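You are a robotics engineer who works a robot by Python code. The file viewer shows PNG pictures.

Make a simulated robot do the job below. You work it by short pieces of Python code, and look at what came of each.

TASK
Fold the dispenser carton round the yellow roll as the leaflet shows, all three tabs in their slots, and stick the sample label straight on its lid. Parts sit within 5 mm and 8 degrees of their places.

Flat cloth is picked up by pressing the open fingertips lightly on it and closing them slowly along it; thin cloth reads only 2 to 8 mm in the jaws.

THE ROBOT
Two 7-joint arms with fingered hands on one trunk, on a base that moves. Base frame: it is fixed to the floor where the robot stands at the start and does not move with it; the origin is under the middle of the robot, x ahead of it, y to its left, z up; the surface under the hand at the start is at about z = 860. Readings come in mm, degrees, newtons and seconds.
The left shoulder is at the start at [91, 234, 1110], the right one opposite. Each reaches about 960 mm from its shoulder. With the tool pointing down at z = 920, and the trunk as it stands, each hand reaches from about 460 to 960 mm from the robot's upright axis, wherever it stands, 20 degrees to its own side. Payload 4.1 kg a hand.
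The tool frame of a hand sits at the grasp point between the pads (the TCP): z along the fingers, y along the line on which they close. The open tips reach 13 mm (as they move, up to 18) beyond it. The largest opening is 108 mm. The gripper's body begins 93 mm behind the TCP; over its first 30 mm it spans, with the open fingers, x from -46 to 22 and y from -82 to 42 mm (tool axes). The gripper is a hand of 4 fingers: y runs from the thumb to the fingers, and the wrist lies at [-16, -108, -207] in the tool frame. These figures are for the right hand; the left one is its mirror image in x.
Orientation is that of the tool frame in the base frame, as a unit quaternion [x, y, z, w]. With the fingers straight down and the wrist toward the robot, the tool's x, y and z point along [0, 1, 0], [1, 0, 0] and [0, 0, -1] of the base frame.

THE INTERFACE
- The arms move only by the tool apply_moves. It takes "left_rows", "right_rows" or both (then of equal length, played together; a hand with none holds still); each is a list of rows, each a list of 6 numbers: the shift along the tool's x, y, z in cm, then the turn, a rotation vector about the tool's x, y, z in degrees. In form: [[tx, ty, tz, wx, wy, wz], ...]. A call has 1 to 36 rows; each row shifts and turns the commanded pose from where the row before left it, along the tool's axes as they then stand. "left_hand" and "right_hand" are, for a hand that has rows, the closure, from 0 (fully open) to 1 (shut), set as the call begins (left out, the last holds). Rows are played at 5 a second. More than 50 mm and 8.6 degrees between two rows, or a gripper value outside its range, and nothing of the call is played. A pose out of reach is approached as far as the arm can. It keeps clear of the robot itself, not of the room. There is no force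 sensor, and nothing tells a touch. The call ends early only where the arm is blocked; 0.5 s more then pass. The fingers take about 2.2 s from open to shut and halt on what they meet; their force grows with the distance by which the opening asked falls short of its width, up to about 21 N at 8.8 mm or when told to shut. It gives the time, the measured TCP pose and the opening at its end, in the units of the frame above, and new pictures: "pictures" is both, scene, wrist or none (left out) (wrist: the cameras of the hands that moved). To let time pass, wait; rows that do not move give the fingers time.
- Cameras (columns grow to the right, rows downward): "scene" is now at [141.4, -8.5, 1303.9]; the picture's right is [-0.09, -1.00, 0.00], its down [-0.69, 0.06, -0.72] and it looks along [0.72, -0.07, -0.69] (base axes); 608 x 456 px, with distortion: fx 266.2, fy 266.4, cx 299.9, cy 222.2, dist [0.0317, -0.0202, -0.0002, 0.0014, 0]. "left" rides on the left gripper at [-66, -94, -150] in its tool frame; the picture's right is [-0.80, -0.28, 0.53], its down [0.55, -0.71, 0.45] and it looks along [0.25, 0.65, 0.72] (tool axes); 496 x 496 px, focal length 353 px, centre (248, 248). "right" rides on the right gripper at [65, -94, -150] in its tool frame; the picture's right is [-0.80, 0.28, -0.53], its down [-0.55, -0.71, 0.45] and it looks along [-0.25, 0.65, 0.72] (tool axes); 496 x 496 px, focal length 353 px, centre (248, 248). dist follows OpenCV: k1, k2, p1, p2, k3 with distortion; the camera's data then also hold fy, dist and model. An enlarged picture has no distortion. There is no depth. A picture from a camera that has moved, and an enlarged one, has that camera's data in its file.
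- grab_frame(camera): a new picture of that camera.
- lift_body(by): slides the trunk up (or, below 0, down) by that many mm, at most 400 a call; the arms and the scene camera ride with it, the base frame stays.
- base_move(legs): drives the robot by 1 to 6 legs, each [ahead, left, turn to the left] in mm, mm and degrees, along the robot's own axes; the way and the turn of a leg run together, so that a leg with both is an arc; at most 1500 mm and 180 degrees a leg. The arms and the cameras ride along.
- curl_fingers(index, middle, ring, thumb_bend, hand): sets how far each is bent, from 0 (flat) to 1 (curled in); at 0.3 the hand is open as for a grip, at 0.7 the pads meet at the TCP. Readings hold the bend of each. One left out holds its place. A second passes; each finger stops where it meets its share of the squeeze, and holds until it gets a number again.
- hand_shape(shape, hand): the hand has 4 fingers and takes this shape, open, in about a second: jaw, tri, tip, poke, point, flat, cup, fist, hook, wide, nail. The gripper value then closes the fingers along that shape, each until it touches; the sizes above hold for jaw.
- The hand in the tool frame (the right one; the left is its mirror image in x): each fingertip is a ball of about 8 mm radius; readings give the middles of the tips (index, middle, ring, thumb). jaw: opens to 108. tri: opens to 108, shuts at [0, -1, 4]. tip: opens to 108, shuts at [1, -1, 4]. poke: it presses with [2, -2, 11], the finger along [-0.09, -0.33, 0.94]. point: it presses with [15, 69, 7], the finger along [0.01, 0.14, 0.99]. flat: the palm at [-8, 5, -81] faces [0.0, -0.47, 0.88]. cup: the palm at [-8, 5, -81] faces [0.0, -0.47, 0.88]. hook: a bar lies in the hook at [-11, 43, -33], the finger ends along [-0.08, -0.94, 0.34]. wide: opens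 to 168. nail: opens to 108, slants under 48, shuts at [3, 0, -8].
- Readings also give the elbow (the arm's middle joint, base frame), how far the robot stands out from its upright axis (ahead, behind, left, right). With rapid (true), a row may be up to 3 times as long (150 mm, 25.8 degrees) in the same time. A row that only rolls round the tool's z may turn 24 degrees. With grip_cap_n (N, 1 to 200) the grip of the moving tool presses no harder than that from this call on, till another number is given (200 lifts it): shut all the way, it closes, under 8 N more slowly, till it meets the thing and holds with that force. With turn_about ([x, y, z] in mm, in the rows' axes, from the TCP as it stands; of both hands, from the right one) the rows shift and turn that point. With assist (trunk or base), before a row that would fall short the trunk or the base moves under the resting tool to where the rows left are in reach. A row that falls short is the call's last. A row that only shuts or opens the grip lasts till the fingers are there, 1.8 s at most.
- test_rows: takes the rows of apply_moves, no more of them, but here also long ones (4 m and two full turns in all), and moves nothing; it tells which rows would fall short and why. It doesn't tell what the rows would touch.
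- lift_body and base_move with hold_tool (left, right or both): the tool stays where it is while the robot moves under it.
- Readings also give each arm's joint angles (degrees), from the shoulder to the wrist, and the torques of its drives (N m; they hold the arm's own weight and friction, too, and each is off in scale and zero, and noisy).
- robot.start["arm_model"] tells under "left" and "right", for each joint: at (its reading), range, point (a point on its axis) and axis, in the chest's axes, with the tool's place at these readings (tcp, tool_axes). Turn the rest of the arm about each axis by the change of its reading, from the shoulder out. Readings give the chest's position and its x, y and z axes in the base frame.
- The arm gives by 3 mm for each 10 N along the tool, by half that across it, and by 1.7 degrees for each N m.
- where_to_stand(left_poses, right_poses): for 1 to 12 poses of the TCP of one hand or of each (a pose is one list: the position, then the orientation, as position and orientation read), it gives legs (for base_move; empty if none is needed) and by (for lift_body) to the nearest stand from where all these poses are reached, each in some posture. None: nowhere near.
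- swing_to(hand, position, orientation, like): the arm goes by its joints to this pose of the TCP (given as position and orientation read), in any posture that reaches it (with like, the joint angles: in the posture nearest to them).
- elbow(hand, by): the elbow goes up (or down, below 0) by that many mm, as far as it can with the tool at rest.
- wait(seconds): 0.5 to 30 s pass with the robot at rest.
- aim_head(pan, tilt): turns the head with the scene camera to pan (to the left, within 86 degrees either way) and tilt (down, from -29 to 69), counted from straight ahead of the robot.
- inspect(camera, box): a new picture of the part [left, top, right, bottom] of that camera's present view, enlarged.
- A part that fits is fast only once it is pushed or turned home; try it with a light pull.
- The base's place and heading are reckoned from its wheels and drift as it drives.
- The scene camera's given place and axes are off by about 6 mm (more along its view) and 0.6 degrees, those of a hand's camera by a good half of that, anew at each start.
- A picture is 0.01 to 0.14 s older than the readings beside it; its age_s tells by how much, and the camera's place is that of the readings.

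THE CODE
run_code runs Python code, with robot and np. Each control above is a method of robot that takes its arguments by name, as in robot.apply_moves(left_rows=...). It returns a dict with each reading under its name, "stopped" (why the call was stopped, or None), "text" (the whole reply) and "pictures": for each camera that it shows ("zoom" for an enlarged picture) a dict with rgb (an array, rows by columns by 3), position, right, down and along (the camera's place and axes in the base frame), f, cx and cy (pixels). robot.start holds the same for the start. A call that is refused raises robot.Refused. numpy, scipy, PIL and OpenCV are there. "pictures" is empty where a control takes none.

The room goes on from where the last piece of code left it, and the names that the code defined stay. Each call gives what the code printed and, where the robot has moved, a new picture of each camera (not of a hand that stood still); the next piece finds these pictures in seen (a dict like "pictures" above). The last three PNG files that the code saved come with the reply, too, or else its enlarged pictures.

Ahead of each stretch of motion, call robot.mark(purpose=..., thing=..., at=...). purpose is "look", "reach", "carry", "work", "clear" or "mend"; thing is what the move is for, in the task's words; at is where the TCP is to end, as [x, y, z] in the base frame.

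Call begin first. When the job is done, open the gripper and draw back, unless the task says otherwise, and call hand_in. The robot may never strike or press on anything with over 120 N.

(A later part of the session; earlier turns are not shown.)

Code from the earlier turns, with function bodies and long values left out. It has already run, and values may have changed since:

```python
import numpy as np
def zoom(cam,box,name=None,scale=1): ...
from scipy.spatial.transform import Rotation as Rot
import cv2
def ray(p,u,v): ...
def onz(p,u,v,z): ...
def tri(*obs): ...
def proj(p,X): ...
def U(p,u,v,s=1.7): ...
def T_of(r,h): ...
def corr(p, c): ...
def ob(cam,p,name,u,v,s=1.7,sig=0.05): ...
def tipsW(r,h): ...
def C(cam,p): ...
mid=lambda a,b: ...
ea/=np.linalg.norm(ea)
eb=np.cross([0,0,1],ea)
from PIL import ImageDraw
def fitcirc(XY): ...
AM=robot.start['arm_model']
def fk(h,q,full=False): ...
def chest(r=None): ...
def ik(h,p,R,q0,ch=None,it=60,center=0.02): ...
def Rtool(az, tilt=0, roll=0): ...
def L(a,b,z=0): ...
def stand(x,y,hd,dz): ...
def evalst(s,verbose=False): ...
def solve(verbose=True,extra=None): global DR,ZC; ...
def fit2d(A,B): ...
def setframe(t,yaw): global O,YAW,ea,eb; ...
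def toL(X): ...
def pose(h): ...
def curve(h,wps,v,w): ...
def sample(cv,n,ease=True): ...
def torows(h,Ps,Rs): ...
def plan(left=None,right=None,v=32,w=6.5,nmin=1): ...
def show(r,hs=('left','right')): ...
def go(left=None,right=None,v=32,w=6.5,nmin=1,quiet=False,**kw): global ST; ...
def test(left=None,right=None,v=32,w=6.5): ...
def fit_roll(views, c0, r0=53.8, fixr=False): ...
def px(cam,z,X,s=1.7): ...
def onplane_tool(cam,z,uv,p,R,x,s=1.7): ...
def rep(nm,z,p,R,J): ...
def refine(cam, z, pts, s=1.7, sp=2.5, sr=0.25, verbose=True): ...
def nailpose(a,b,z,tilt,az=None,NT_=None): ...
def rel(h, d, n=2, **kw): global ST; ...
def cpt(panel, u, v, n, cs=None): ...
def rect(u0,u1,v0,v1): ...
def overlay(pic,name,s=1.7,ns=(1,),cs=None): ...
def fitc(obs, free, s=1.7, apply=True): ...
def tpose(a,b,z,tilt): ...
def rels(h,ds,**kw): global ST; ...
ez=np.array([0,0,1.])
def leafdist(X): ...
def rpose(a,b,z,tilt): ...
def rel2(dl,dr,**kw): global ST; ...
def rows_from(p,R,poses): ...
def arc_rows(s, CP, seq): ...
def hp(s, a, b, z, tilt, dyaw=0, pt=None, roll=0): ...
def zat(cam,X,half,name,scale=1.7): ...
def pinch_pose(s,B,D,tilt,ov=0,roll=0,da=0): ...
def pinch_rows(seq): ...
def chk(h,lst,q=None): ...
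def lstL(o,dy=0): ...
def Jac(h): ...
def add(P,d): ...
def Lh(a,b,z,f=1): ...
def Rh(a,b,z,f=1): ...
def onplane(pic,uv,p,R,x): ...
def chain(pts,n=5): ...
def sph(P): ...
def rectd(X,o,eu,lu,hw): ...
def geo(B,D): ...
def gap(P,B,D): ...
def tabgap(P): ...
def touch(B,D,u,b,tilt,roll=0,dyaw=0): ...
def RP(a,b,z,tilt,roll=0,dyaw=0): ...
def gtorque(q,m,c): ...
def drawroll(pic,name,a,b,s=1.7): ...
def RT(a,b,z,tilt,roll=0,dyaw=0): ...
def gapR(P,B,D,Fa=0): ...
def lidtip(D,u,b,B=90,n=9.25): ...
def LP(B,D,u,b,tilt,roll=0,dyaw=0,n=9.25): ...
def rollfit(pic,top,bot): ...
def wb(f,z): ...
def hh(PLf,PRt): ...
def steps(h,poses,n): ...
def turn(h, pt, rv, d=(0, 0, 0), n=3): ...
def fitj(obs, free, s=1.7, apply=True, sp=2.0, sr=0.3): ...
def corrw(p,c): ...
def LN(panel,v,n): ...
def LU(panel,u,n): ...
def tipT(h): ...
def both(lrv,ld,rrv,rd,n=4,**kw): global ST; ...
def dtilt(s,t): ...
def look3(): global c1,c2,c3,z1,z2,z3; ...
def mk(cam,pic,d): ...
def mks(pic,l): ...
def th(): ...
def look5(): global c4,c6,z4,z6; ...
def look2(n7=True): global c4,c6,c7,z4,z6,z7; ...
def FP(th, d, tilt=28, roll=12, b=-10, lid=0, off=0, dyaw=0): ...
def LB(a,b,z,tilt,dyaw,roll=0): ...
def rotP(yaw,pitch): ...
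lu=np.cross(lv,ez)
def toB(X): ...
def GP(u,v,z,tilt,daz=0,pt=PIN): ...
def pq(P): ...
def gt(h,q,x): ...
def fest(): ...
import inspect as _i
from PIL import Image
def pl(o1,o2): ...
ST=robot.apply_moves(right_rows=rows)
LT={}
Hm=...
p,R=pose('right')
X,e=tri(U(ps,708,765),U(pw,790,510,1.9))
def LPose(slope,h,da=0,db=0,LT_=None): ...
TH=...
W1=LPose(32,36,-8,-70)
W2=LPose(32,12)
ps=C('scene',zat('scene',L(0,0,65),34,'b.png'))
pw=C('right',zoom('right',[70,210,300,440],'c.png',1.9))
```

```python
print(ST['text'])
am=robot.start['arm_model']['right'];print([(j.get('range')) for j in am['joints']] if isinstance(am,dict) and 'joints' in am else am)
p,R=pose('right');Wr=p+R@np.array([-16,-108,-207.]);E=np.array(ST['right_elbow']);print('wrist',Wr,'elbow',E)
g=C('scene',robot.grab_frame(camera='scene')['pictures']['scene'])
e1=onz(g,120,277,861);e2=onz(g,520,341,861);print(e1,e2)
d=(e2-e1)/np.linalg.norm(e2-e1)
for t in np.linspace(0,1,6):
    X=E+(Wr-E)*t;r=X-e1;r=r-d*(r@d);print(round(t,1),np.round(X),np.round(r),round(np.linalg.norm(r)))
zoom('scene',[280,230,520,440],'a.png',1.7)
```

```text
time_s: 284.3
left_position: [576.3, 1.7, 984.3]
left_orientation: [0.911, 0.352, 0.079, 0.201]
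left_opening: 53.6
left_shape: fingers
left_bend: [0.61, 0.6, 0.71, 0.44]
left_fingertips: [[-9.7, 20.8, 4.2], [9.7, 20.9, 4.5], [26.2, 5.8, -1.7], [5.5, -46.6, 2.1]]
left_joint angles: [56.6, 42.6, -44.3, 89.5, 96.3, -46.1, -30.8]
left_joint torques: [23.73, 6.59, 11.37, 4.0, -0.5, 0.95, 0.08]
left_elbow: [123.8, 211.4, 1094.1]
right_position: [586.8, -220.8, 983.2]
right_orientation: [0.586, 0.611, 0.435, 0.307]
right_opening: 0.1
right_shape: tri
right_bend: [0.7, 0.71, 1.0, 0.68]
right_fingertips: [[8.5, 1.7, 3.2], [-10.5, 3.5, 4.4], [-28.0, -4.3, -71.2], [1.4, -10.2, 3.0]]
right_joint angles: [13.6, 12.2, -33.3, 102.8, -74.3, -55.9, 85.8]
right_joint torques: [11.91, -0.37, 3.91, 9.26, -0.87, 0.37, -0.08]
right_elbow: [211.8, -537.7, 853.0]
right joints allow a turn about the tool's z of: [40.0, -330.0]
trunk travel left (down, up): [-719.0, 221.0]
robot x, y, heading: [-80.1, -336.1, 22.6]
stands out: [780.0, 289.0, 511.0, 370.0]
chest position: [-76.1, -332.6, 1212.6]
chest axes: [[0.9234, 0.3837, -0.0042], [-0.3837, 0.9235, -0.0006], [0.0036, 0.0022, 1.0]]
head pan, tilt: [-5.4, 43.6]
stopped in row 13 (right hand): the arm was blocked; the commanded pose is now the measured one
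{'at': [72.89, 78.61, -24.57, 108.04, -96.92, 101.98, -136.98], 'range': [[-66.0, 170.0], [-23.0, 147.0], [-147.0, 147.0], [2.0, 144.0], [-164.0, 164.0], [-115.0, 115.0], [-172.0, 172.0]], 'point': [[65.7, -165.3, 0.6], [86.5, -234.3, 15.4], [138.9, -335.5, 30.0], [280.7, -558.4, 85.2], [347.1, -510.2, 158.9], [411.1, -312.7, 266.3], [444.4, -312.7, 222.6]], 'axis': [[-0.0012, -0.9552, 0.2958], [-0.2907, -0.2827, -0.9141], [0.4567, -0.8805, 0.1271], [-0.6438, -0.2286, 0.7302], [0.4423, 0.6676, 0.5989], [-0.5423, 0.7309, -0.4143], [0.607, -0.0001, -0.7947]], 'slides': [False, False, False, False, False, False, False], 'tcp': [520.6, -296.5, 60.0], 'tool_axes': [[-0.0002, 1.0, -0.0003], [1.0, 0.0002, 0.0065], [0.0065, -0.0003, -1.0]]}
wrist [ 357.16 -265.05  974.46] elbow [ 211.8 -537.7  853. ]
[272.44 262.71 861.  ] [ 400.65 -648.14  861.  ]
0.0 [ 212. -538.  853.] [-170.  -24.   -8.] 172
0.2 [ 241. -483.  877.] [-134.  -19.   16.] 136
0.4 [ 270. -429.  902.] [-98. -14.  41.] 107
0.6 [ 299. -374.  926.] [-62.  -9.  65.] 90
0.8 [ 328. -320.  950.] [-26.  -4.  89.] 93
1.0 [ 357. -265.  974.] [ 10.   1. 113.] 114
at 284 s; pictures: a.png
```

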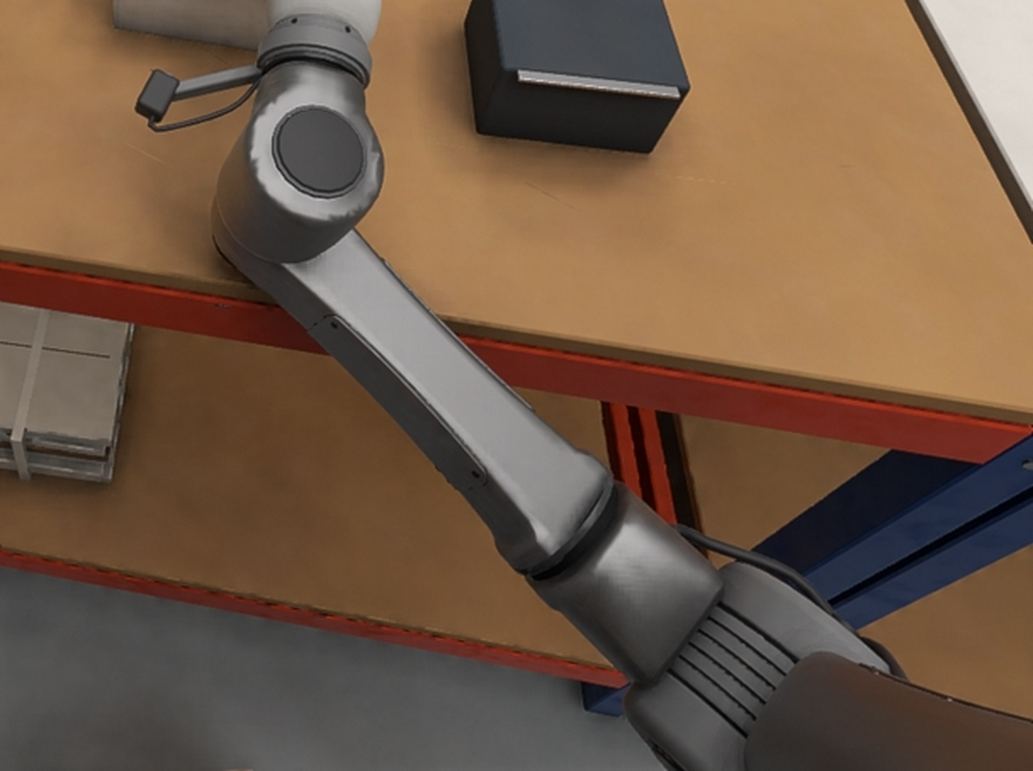

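```python
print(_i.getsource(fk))
q=np.array(ST['right_joint angles'],float)
P_,Rt,pts,axs=fk('right',q,True);print(P_,np.round(pts),np.round(axs,2),sep='\n')
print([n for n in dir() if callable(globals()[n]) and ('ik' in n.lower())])
```

```text
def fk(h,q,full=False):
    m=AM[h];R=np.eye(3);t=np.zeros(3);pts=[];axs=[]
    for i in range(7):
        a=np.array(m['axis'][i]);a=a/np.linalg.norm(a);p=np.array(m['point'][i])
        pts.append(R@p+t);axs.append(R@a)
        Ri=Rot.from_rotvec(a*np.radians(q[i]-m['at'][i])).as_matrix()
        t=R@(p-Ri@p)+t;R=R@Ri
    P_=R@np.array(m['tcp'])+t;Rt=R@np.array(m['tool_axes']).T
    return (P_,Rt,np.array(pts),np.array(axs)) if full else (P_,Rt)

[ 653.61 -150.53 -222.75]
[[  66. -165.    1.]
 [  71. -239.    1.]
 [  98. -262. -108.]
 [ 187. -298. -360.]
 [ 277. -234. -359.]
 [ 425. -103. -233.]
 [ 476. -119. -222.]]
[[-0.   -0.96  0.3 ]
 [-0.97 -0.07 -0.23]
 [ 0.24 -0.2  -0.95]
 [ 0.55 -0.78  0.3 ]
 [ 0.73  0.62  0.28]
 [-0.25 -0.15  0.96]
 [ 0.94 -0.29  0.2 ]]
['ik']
at 284 s; pictures: none, as the robot has not moved
```

```python
def armW(q,h='right',S=None):
    S=S or ST;A=np.array(S['chest axes']).T;c=np.array(S['chest position'])
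    P_,Rt,pts,axs=fk(h,np.array(q,float),True);return A@P_+c,A@Rt,pts@A.T+c,axs@A.T
P_,Rt,pts,axs=armW(q);print(P_-pose('right')[0]);print(np.round(pts),np.round(axs,2))
pz=C('scene',zoom('scene',[300,240,400,330]))
im=Image.fromarray(pz['rgb']);s=1.7;im=im.resize((int(im.width*s),int(im.height*s)),Image.LANCZOS);d=ImageDraw.Draw(im)
def dl(Xs,col): d.line([tuple(x) for x in (proj(pz,Xs)+.5)*s-.5],fill=col,width=1)
a6=axs[5];W6=pts[5];e1_=np.cross(a6,axs[4]);e1_/=np.linalg.norm(e1_);e2_=np.cross(a6,e1_)
dl([pts[4],pts[4]+axs[4]*260],(255,0,0));dl([W6-a6*120,W6+a6*60],(0,255,0))
for off,r_ in ((40,40),(0,42),(-50,42),(-90,42)):
    dl([W6+a6*off+r_*(np.cos(t)*e1_+np.sin(t)*e2_) for t in np.linspace(0,2*np.pi,40)],(0,200,255))
im.save('a.png')
```

```text
[-2.4  -0.51  3.99]
[[  48. -460. 1213.]
 [  81. -526. 1214.]
 [ 115. -537. 1104.]
 [ 210. -537.  852.]
 [ 268. -443.  853.]
 [ 355. -266.  978.]
 [ 408. -260.  988.]] [[ 0.37 -0.88  0.3 ]
 [-0.87 -0.44 -0.22]
 [ 0.29 -0.1  -0.95]
 [ 0.81 -0.51  0.3 ]
 [ 0.43  0.86  0.28]
 [-0.17 -0.23  0.96]
 [ 0.98  0.1   0.19]]
at 284 s; pictures: a.png
```

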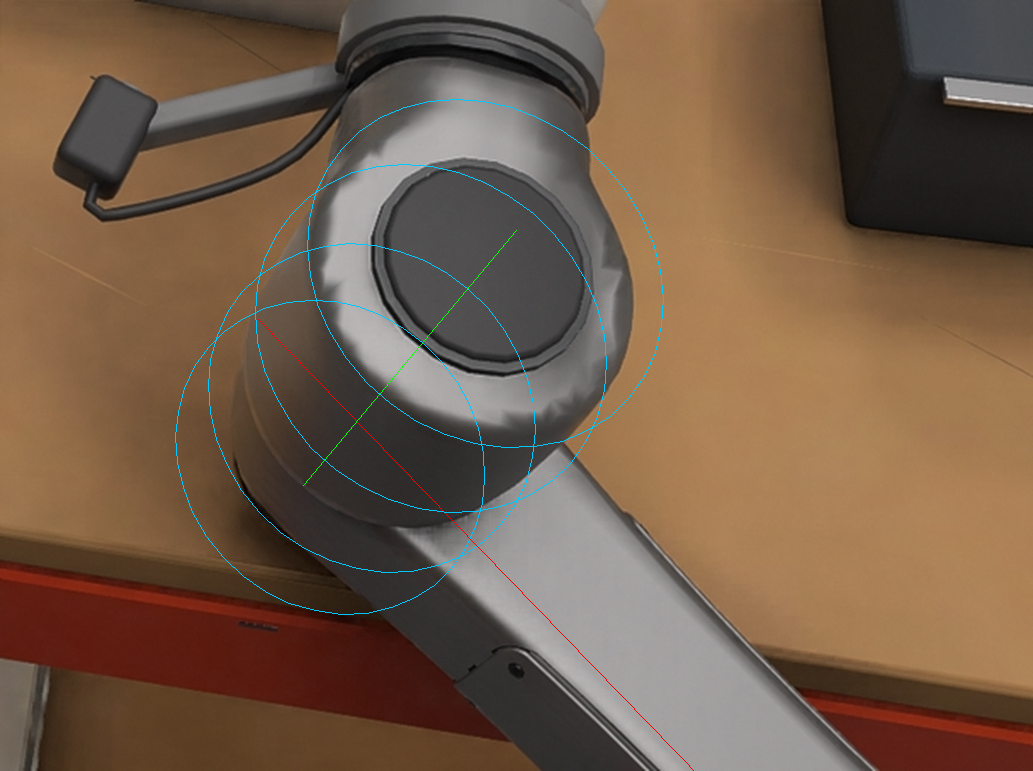

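```python
from scipy.optimize import least_squares
rgR=np.array(AM['right']['range'])
off=pose('right')[0]-armW(q)[0]
nE=np.cross(d_:=(e2-e1)/np.linalg.norm(e2-e1),ez);nE*=np.sign(nE[0])
def ikE(T,ez_,q0):
    def f(x):
        P_,Rt,pts,axs=armW(x)
        return np.r_[P_+off-T[0],200*Rot.from_matrix(Rt@T[1].T).as_rotvec(),0.1*(pts[3][2]-ez_)]
    r=least_squares(f,q0,bounds=(rgR[:,0]+1,rgR[:,1]-1));return r.x,np.abs(r.fun[:6]).max()
def dtab(X):
    X=np.atleast_2d(X);s=(X-e1)@nE;z=X[:,2]-861
    return np.where(s>0,z,np.hypot(s,np.maximum(z,0)))
def clear(x):
    P_,Rt,pts,axs=armW(x);pts=pts+off;a5,a6=axs[4],axs[5];W6=pts[5]
    t=(W6-pts[4])@a5;K=pts[4]+a5*t
    beam=(dtab(np.array([pts[4]+a5*t*k for k in np.linspace(-.2,1,25)]))-32).min()
    dn=(K-W6)/np.linalg.norm(K-W6);u1=np.cross(a6,a5);u1/=np.linalg.norm(u1);u2=np.cross(a6,u1)
    H=np.array([W6+dn*o+r_*(np.cos(t)*u1+np.sin(t)*u2) for o,r_ in ((-45,40),(40,40),(85,32)) for t in np.linspace(0,6.3,24)])
    return round(beam,1),round(dtab(H).min(),1),round(pts[3][2])
print('now',clear(q))
x,e=ikE(LPose(32,12),853,q);print('aim',clear(x))
for s in (32,36,40,44):
    x=q
    for z in (853,950,1050,1150,1250):
        x,e=ikE(LPose(s,-7),z,x);print(s,z,np.round(x),round(e,2),clear(x))
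```

```text
now (np.float64(2.2), np.float64(22.0), 848)
aim (np.float64(-13.5), np.float64(4.4), 849)
32 853 [ 16.  10. -36.  94. -80. -57.  94.] 0.0 (np.float64(-28.2), np.float64(-14.2), 849)
32 950 [ 37.  30. -70.  96. -56. -88. 107.] 0.0 (np.float64(-19.7), np.float64(-14.7), 946)
32 1050 [  57.   35.  -97.   99.  -38. -106.  124.] 0.0 (np.float64(-14.2), np.float64(-14.6), 1046)
32 1150 [  70.   34. -115.  102.  -22. -114.  138.] 0.86 (np.float64(-4.7), np.float64(-8.7), 1116)
32 1250 [  73.   34. -118.  103.  -19. -114.  141.] 3.53 (np.float64(0.3), np.float64(-4.1), 1131)
36 853 [ 16.   9. -35.  96. -74. -57.  87.] 0.0 (np.float64(-12.9), np.float64(4.4), 849)
36 950 [ 37.  30. -68.  99. -52. -88. 104.] 0.0 (np.float64(-2.0), np.float64(5.4), 946)
36 1050 [  56.   36.  -94.  102.  -35. -104.  121.] 0.0 (np.float64(2.9), np.float64(3.8), 1046)
36 1150 [  76.   34. -118.  106.  -14. -114.  143.] 0.0 (np.float64(16.2), np.float64(11.7), 1146)
36 1250 [  96.   23. -143.  111.   13. -114.  171.] 2.85 (np.float64(47.3), np.float64(42.9), 1248)
40 853 [ 16.   7. -34.  98. -68. -58.  81.] 0.0 (np.float64(1.9), np.float64(22.4), 849)
40 950 [ 37.  30. -66. 101. -48. -87. 101.] 0.0 (np.float64(16.1), np.float64(26.1), 946)
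40 1050 [  55.   37.  -91.  104.  -32. -102.  119.] 0.0 (np.float64(20.2), np.float64(22.3), 1046)
40 1150 [  75.   36. -115.  108.  -13. -111.  139.] 0.0 (np.float64(32.2), np.float64(28.2), 1146)
40 1250 [  94.   27. -138.  112.   10. -112.  166.] 0.0 (np.float64(56.5), np.float64(51.4), 1246)
44 853 [ 17.   5. -32. 100. -62. -59.  74.] 0.0 (np.float64(15.7), np.float64(40.9), 849)
44 950 [ 37.  29. -64. 103. -43. -87.  98.] 0.0 (np.float64(31.6), np.float64(45.9), 946)
44 1050 [  55.   37.  -87.  106.  -28. -100.  116.] 0.0 (np.float64(37.6), np.float64(40.9), 1046)
44 1150 [  74.   38. -111.  109.  -12. -108.  137.] 0.0 (np.float64(48.5), np.float64(45.1), 1146)
44 1250 [  93.   30. -134.  113.    8. -109.  161.] 0.0 (np.float64(69.7), np.float64(64.2), 1246)
at 284 s; pictures: none, as the robot has not moved
```

```python
W2=LPose(43,10)
robot.mark(purpose='mend',thing='sample label',at=[float(x) for x in pose('right')[0]])
ST=robot.elbow(hand='right',by=110);show(ST,['right']);print(clear(np.array(ST['right_joint angles'],float)))
test(right=[W2],v=14,w=3.5)
robot.mark(purpose='carry',thing='sample label',at=[float(x) for x in W2[0]])
go(right=[W2],v=14,w=3.5);print(clear(np.array(ST['right_joint angles'],float)))
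pl_=C('left',zat('left',L(0,0,70),85,'a.png',2.0))
ps=C('scene',zat('scene',L(0,0,65),34,'b.png'))
pw=C('right',zoom('right',[50,210,300,460],'c.png',1.9))
```

```text
t 285.7 stopped: None
right [ 586.8 -221.3  983.5] L [-17.01 -66.69 122.2 ] open 0.1 tri q [34.9, 35.2, -65.9, 105.1, -56.1, -87.9, 102.9] elbow [359.2, -597.6, 956.7]
   tips L [[-13.7, -58.2, 123.5], [-11.2, -77.1, 122.0], [-82.0, -100.2, 145.1], [-18.8, -63.9, 112.0]] tool [[8.5, 1.7, 3.2], [-10.5, 3.5, 4.4], [-28.0, -4.3, -71.2], [1.4, -10.2, 3.0]]
(np.float64(14.9), np.float64(20.7), 955)
5 every row is in reach
right fingertips at the last pose, as now bent (base frame): [[596.0, -171.0, 971.0], [599.0, -190.0, 969.0], [538.0, -219.0, 1006.0], [589.0, -179.0, 961.0]]
t 288.0 stopped: None
right [ 592.1 -180.6  970.4] L [ -7.88 -26.67 109.1 ] open 0.1 tri q [37.7, 29.7, -63.3, 104.7, -43.3, -88.4, 96.5] elbow [364.1, -560.2, 954.6]
   tips L [[-4.4, -18.1, 109.7], [-2.1, -37.0, 107.7], [-66.6, -61.0, 144.3], [-11.7, -23.9, 99.5]] tool [[8.5, 1.7, 3.2], [-10.5, 3.5, 4.4], [-28.0, -4.3, -71.2], [1.4, -10.2, 3.0]]
   err right [-0.22 -0.53  1.06] [0.13 0.24 0.11] rows 5
(np.float64(38.5), np.float64(58.6), 951)
at 288 s; pictures: scene, right, a.png, b.png, c.png
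```

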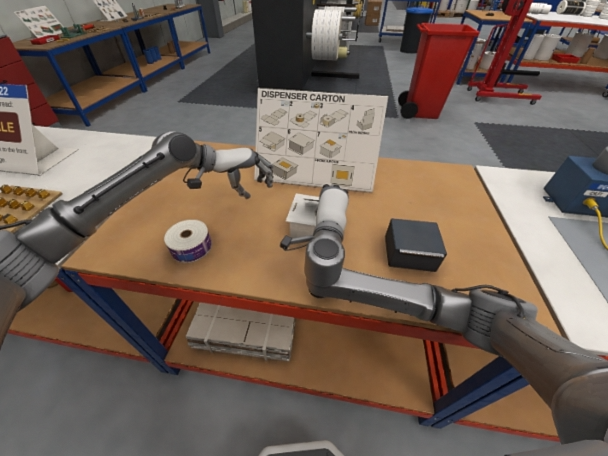

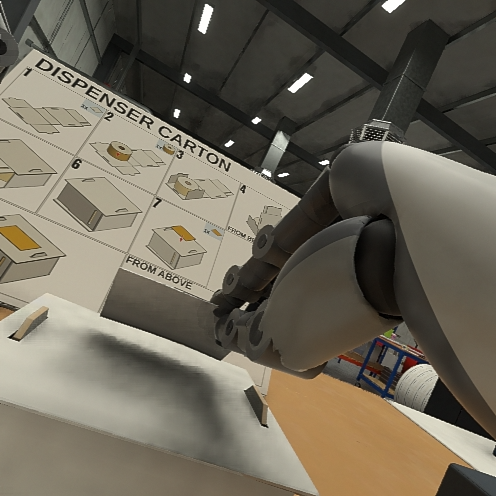

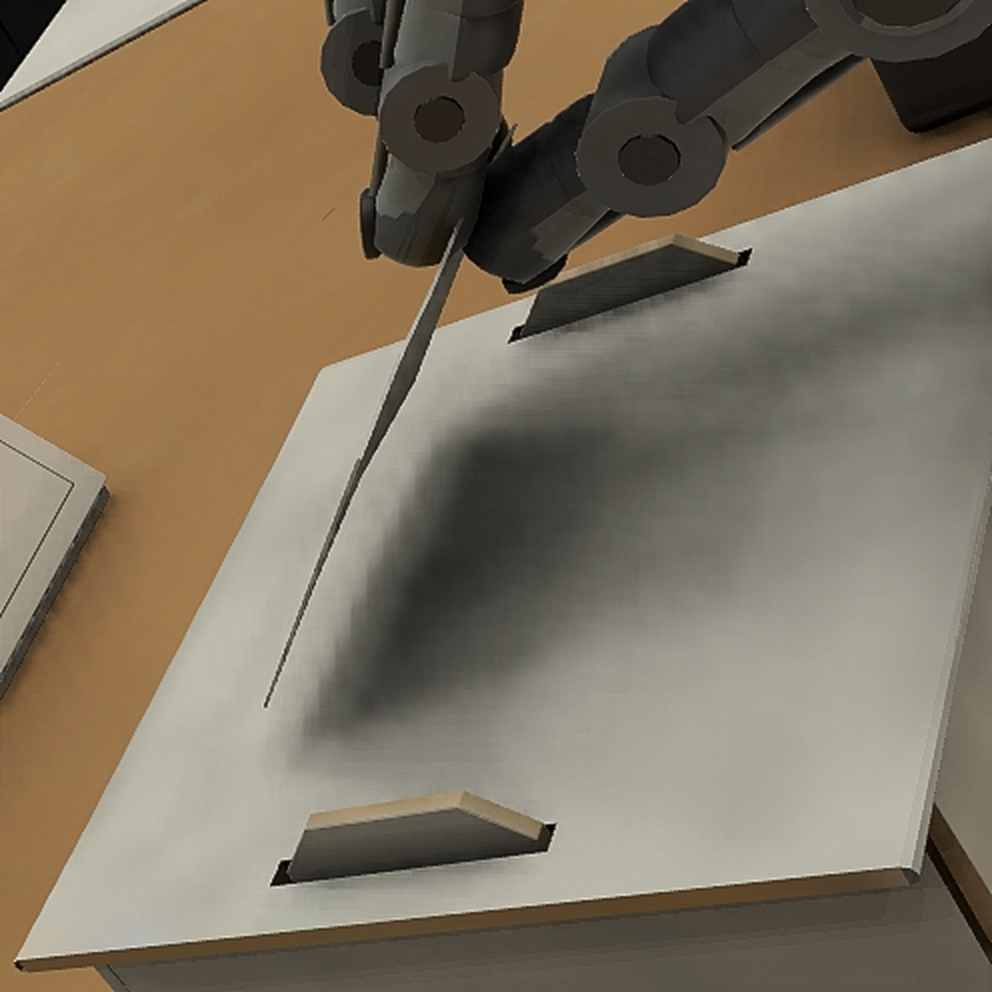

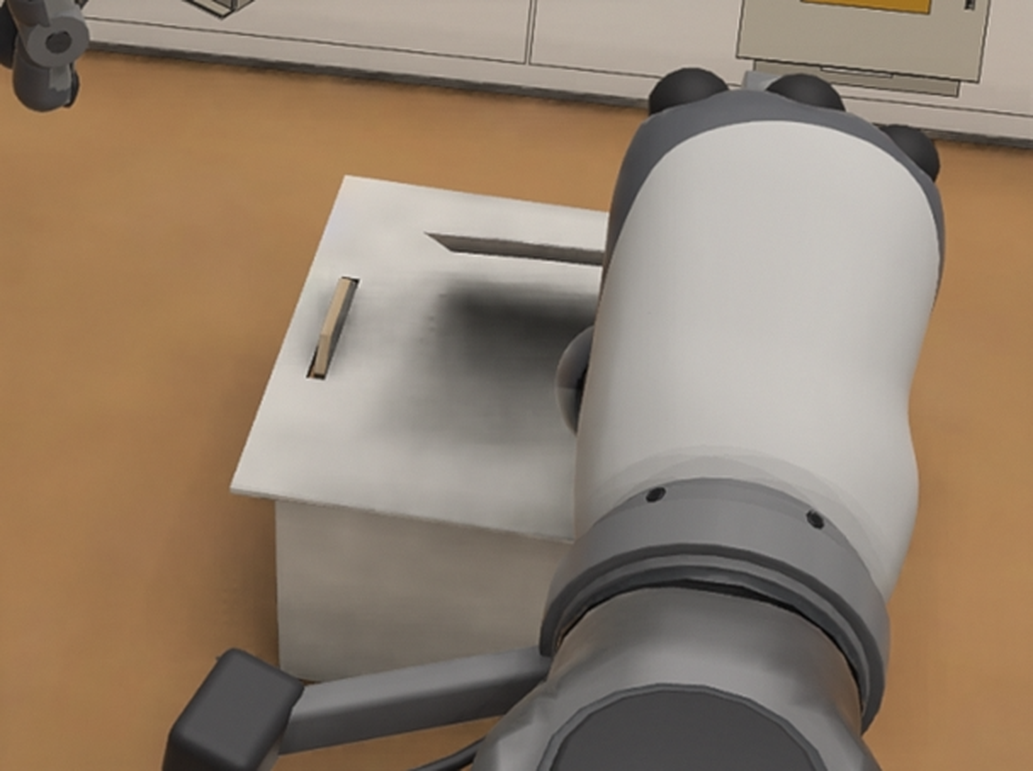

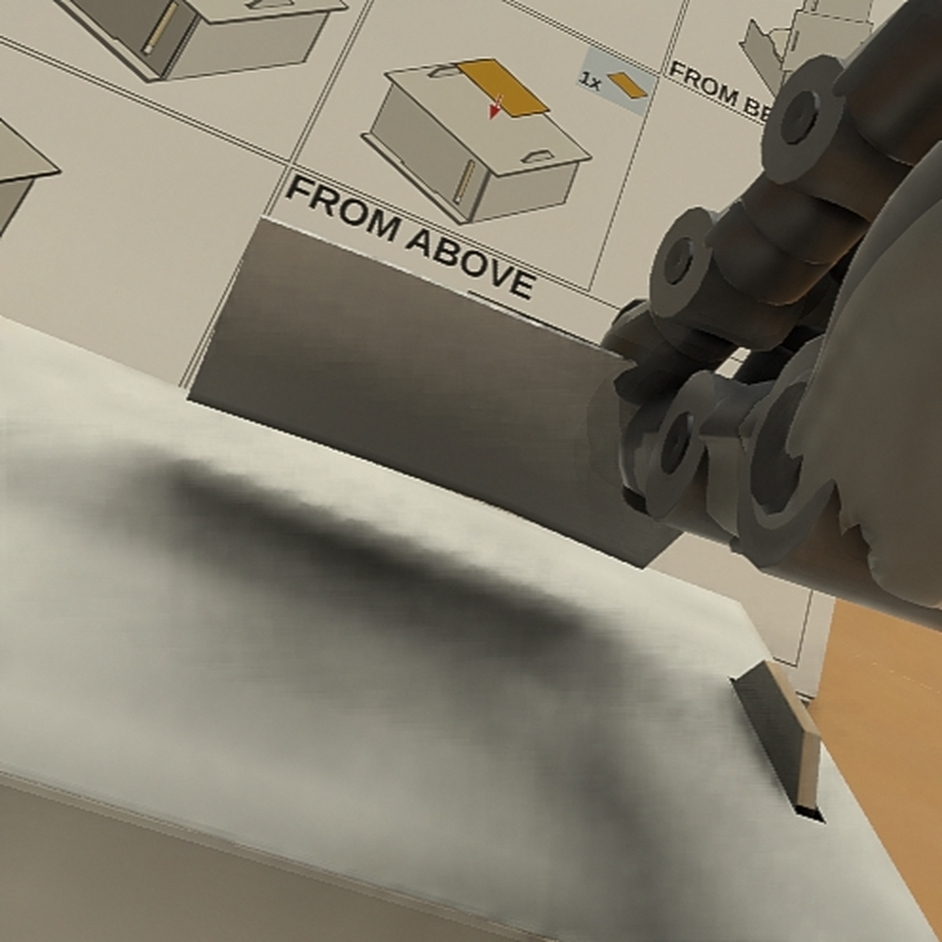

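```python
zt=L(0,0,63.8)[2]
def oz(p,uv,s): return np.round(toL(onz(*U(p,*uv,s),zt))[:2],1)
print('left  lid fl',oz(pl_,(15,962),2),'fr',oz(pl_,(322,368),2),'Lslot far outer',oz(pl_,(271,886),2),'near inner',oz(pl_,(556,824),2),'Rslot far inner',oz(pl_,(508,343),2),'near outer',oz(pl_,(751,250),2))
print('scene lid fl',oz(ps,(345,176),1.7),'nl',oz(ps,(231,488),1.7),'slot far inner',oz(ps,(359,279),1.7),'near outer',oz(ps,(307,377),1.7))
print('right lid fr',oz(pw,(742,603),1.9),'slot far inner',oz(pw,(731,680),1.9),'near outer',oz(pw,(824,822),1.9),'near inner',oz(pw,(797,812),1.9))
for nm,obs in [('lid fr',[U(pl_,322,368,2),U(pw,742,603,1.9)]),('Rslot fi',[U(pl_,508,343,2),U(pw,731,680,1.9)]),('Rslot no',[U(pl_,751,250,2),U(pw,824,822,1.9)]),('lid fl',[U(pl_,15,962,2),U(ps,345,176)]),
  ('fl LR',[U(pl_,265,707,2),U(pw,187,399,1.9)]),('fl LS',[U(pl_,265,707,2),U(ps,450,251)]),('fl all',[U(pl_,265,707,2),U(pw,187,399,1.9),U(ps,450,251)]),('nl LR',[U(pl_,358,460,2),U(pw,263,217,1.9)]),('nl LS',[U(pl_,358,460,2),U(ps,426,233)]),('fr LR',[U(pl_,417,378,2),U(pw,642,569,1.9)])]:
    X,e=tri(*obs);print(nm,np.round(toL(X),1),np.round(e,1))
p,R=pose('right');print({k:np.round(toL(p+R@v),1) for k,v in LT.items()})
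```

```text
left  lid fl [63.9 72.2] fr [ 63.8 -73.8] Lslot far outer [22.1 63.1] near inner [-17.9  58.7] Rslot far inner [ 22.  -60.5] near outer [-18.  -64.5]
scene lid fl [60.5 72.7] nl [-62.9  72.5] slot far inner [19.5 59.6] near outer [-20.2  63.9]
right lid fr [ 60.7 -71.5] slot far inner [ 18.5 -58. ] near outer [-20.  -62.2] near inner [-19.8 -58. ]
lid fr [ 63.2 -72.7  63.7] [0.6 0.6]
Rslot fi [ 21.6 -59.6  63.4] [0.7 0.7]
Rslot no [-18.6 -63.2  63.8] [0.6 0.6]
lid fl [62.3 73.  63.7] [1.1 1.1]
fl LR [27.7 36.6 72.4] [0.8 0.8]
fl LS [26.5 37.1 72.9] [1. 1.]
fl all [26.8 36.9 72.4] [1.2 0.4 0.9]
nl LR [ -7.8  36.7 107.1] [0.7 0.7]
nl LS [ -8.5  36.5 106.9] [1.2 1.2]
fr LR [ 26.9 -39.5  73.5] [0.8 0.8]
{'nl': array([-11.5,  37.7, 109.3]), 'fl': array([25.1, 37.6, 74.9]), 'fr': array([ 25.2, -38.4,  74.7])}
at 288 s; pictures: none, as the robot has not moved
```

```python
IDX=np.array([-9.7,20.8,4.2])
def LP(a,b,h,tilt=2,dyaw=0): # left index tip centre over (a,b), pad h above the lid
    return hp(1,a,b,63.8+8+h,tilt,dyaw,IDX)
H0=LP(21,12,24)
test(left=[H0,LP(20,6,0),LP(17,-28,0),LP(-17,-28,0),LP(-17,28,0)],v=20,w=6)
robot.mark(purpose='reach',thing='sample label',at=[float(x) for x in H0[0]])
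ST=robot.curl_fingers(thumb_bend=0.0,hand='left');show(ST,['left'])
```

```text
16 every row is in reach
left fingertips at the last pose, as now bent (base frame): [[578.0, -128.0, 934.0], [597.0, -126.0, 933.0], [612.0, -108.0, 939.0], [586.0, -59.0, 933.0]]
t 289.3 stopped: None
left [576.3   1.5 984.5] L [ -6.4  156.11 123.2 ] open 89.7 fingers q [56.6, 42.7, -44.3, 89.6, 96.2, -46.1, -30.7] elbow [121.4, 209.4, 1098.5]
   tips L [[-1.8, 133.8, 128.1], [13.8, 145.2, 128.0], [17.3, 168.1, 127.3], [-45.3, 224.8, 96.3]] tool [[-9.7, 20.8, 4.2], [9.7, 20.9, 4.5], [26.2, 5.8, -1.7], [9.9, -82.4, -8.6]]
at 289 s; pictures: scene, left
```

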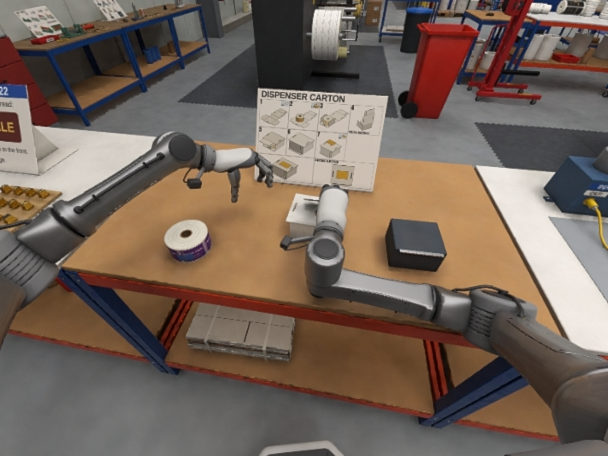

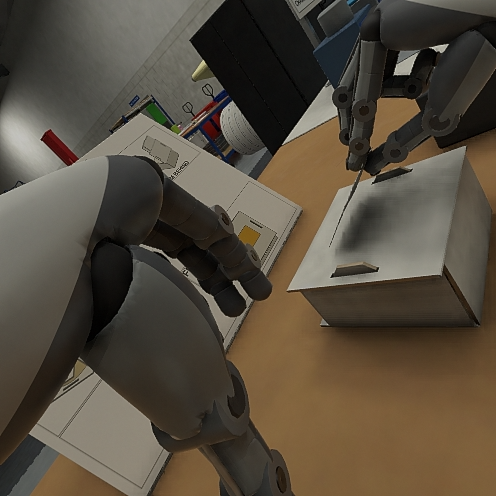

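```python
p,R=pose('right');F=R.T@(L(27.3,-1.45,73.0)-p)
robot.mark(purpose='carry',thing='sample label',at=[float(x) for x in p-0.9*ea+1.0*eb-9*ez])
rows,Tend=turn('right',F,0.6*ez-0.6*ea*0,-0.9*ea+1.0*eb-9.0*ez,3)
ST=robot.apply_moves(right_rows=rows);show(ST,['right']);print(clear(np.array(ST['right_joint angles'],float)),'moved',toL(pose('right')[0])-toL(p))
pl_=C('left',zat('left',L(0,0,70),85,'a.png',2.0))
ps=C('scene',zat('scene',L(0,0,65),34,'b.png'))
pw=C('right',zoom('right',[30,210,280,460],'c.png',1.9))
```

```text
t 290.4 stopped: None
right [ 592.2 -180.1  960.8] L [ -7.73 -26.18  99.5 ] open 0.1 tri q [37.1, 29.7, -63.7, 103.8, -44.0, -87.3, 97.5] elbow [363.3, -555.4, 951.4]
   tips L [[-4.4, -17.6, 100.1], [-1.9, -36.4, 98.1], [-66.0, -61.1, 135.0], [-11.6, -23.5, 89.9]] tool [[8.5, 1.7, 3.2], [-10.5, 3.5, 4.4], [-28.0, -4.3, -71.2], [1.4, -10.2, 3.0]]
(np.float64(34.4), np.float64(50.0), 948) moved [ 0.15  0.49 -9.6 ]
at 290 s; pictures: scene, right, a.png, b.png, c.png
```

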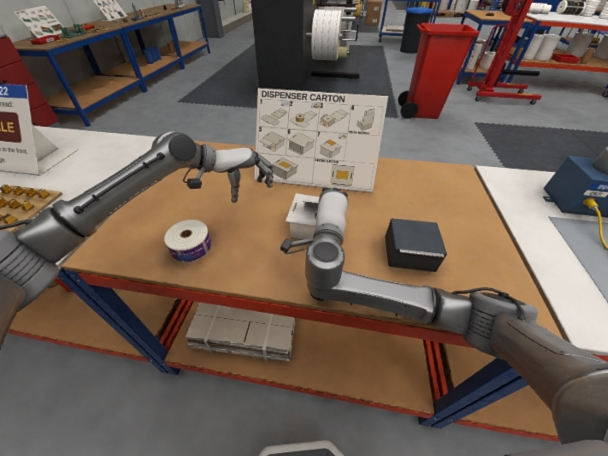

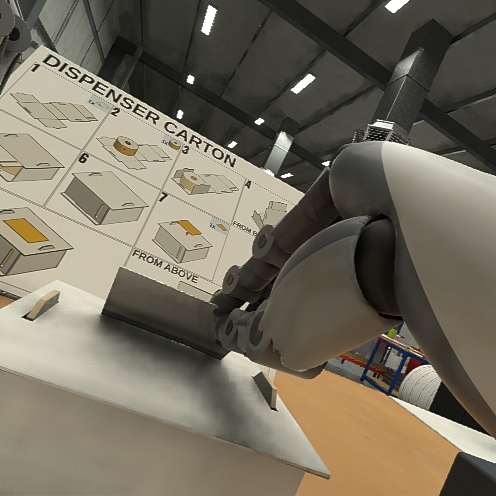

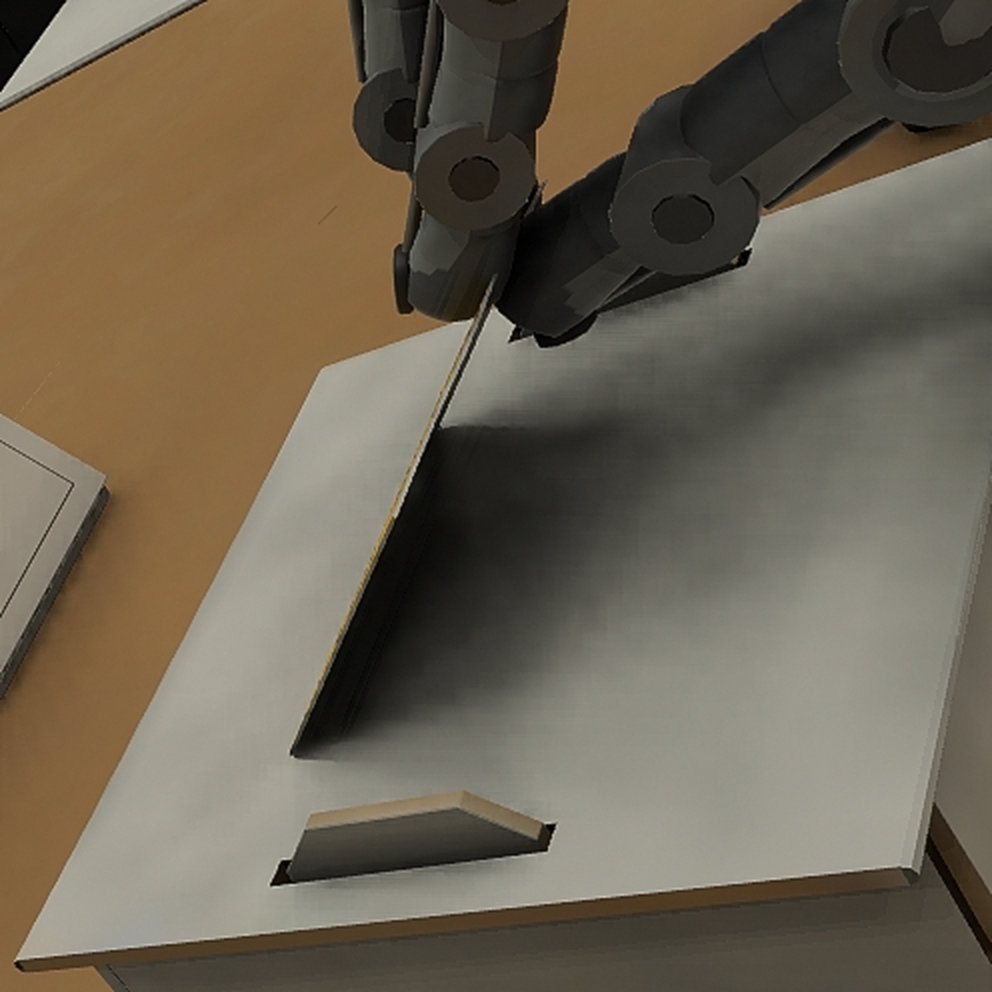

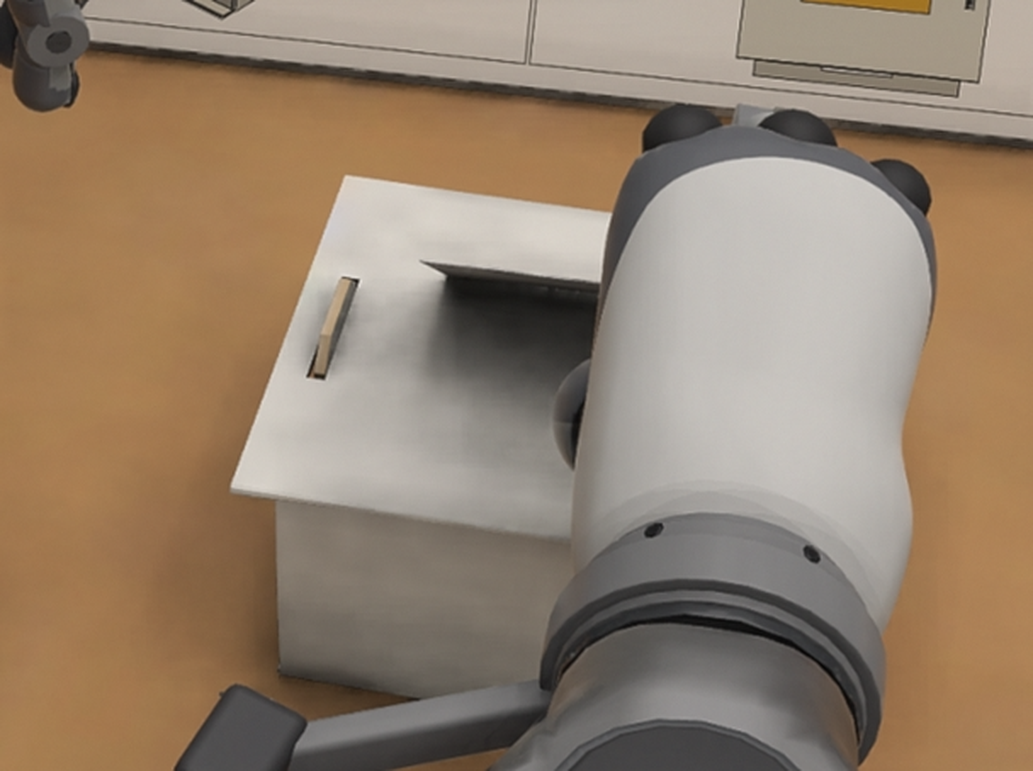

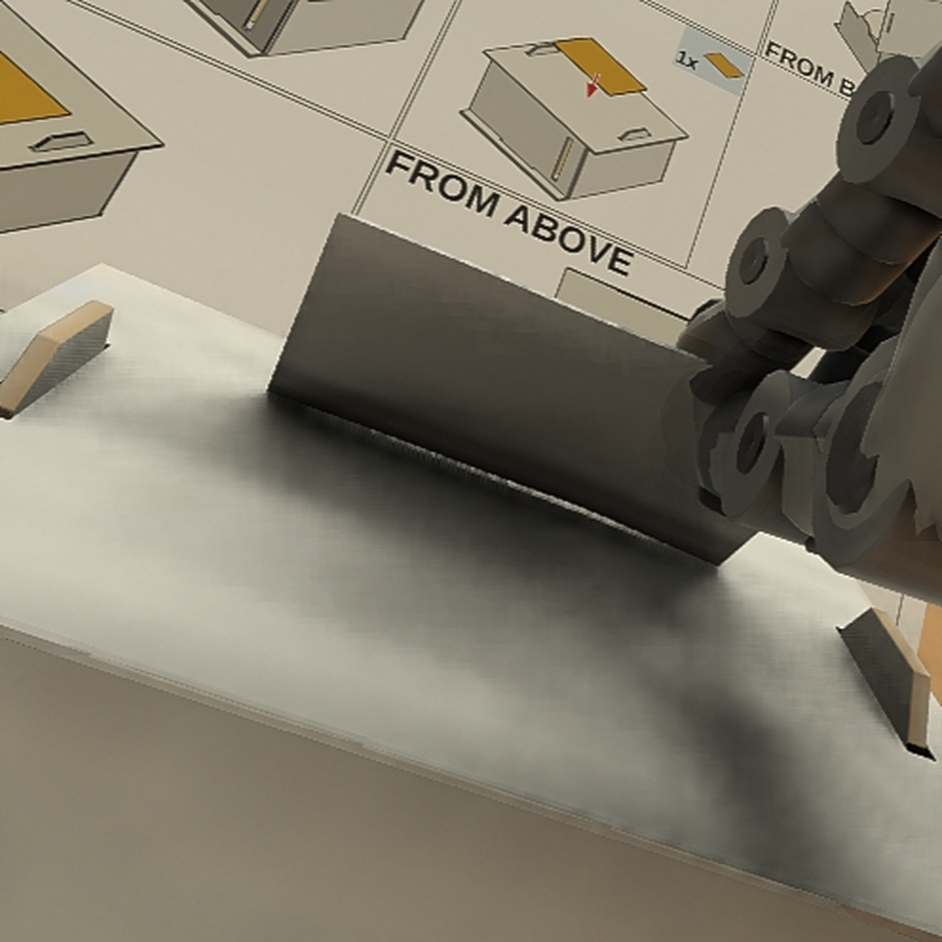

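```python
print('left fl',oz(pl_,(291,754),2),'fr',oz(pl_,(440,428),2),'(slot centre 2.05,-0.75)')
print('right fl',oz(pw,(267,391),1.9),'fr',oz(pw,(720,565),1.9),'slot fi',oz(pw,(837,628),1.9),'Lslot fi',oz(pw,(109,346),1.9))
p,R=pose('right')
robot.mark(purpose='work',thing='sample label',at=[float(x) for x in p-4*ea-7*ez])
rel2(None,[-1.2*ea-2*ez,-1.4*ea-2.5*ez+0.3*eb,-1.4*ea-2.5*ez]);print('moved',toL(pose('right')[0])-toL(p));fest()
pl_=C('left',zat('left',L(0,0,70),85,'a.png',2.0))
ps=C('scene',zat('scene',L(0,0,65),34,'b.png'))
pw=C('right',zoom('right',[30,210,280,460],'c.png',1.9))
```

```text
left fl [29.  36.4] fr [ 28.5 -40. ] (slot centre 2.05,-0.75)
right fl [28.4 39.2] fr [ 29.8 -38.5] slot fi [ 20.7 -58.5] Lslot fi [20.7 61.1]
t 291.5 stopped: None
right [ 588.5 -179.9  952.9] L [-11.4  -25.63  91.6 ] open 0.1 tri q [36.9, 29.8, -64.7, 103.4, -44.3, -87.6, 98.6] elbow [361.1, -561.7, 951.5]
   tips L [[-8.0, -17.1, 92.2], [-5.5, -35.9, 90.2], [-69.6, -60.6, 127.1], [-15.3, -22.9, 82.0]] tool [[8.5, 1.7, 3.2], [-10.5, 3.5, 4.4], [-28.0, -4.3, -71.2], [1.4, -10.2, 3.0]]
moved [-3.66  0.55 -7.9 ]
excess wrist torque [-0.02  0.06 -0.15] all [16.75, 3.71, 8.77, 7.19, -1.09, 0.06, -0.1]
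at 291 s; pictures: scene, right, a.png, b.png, c.png
```

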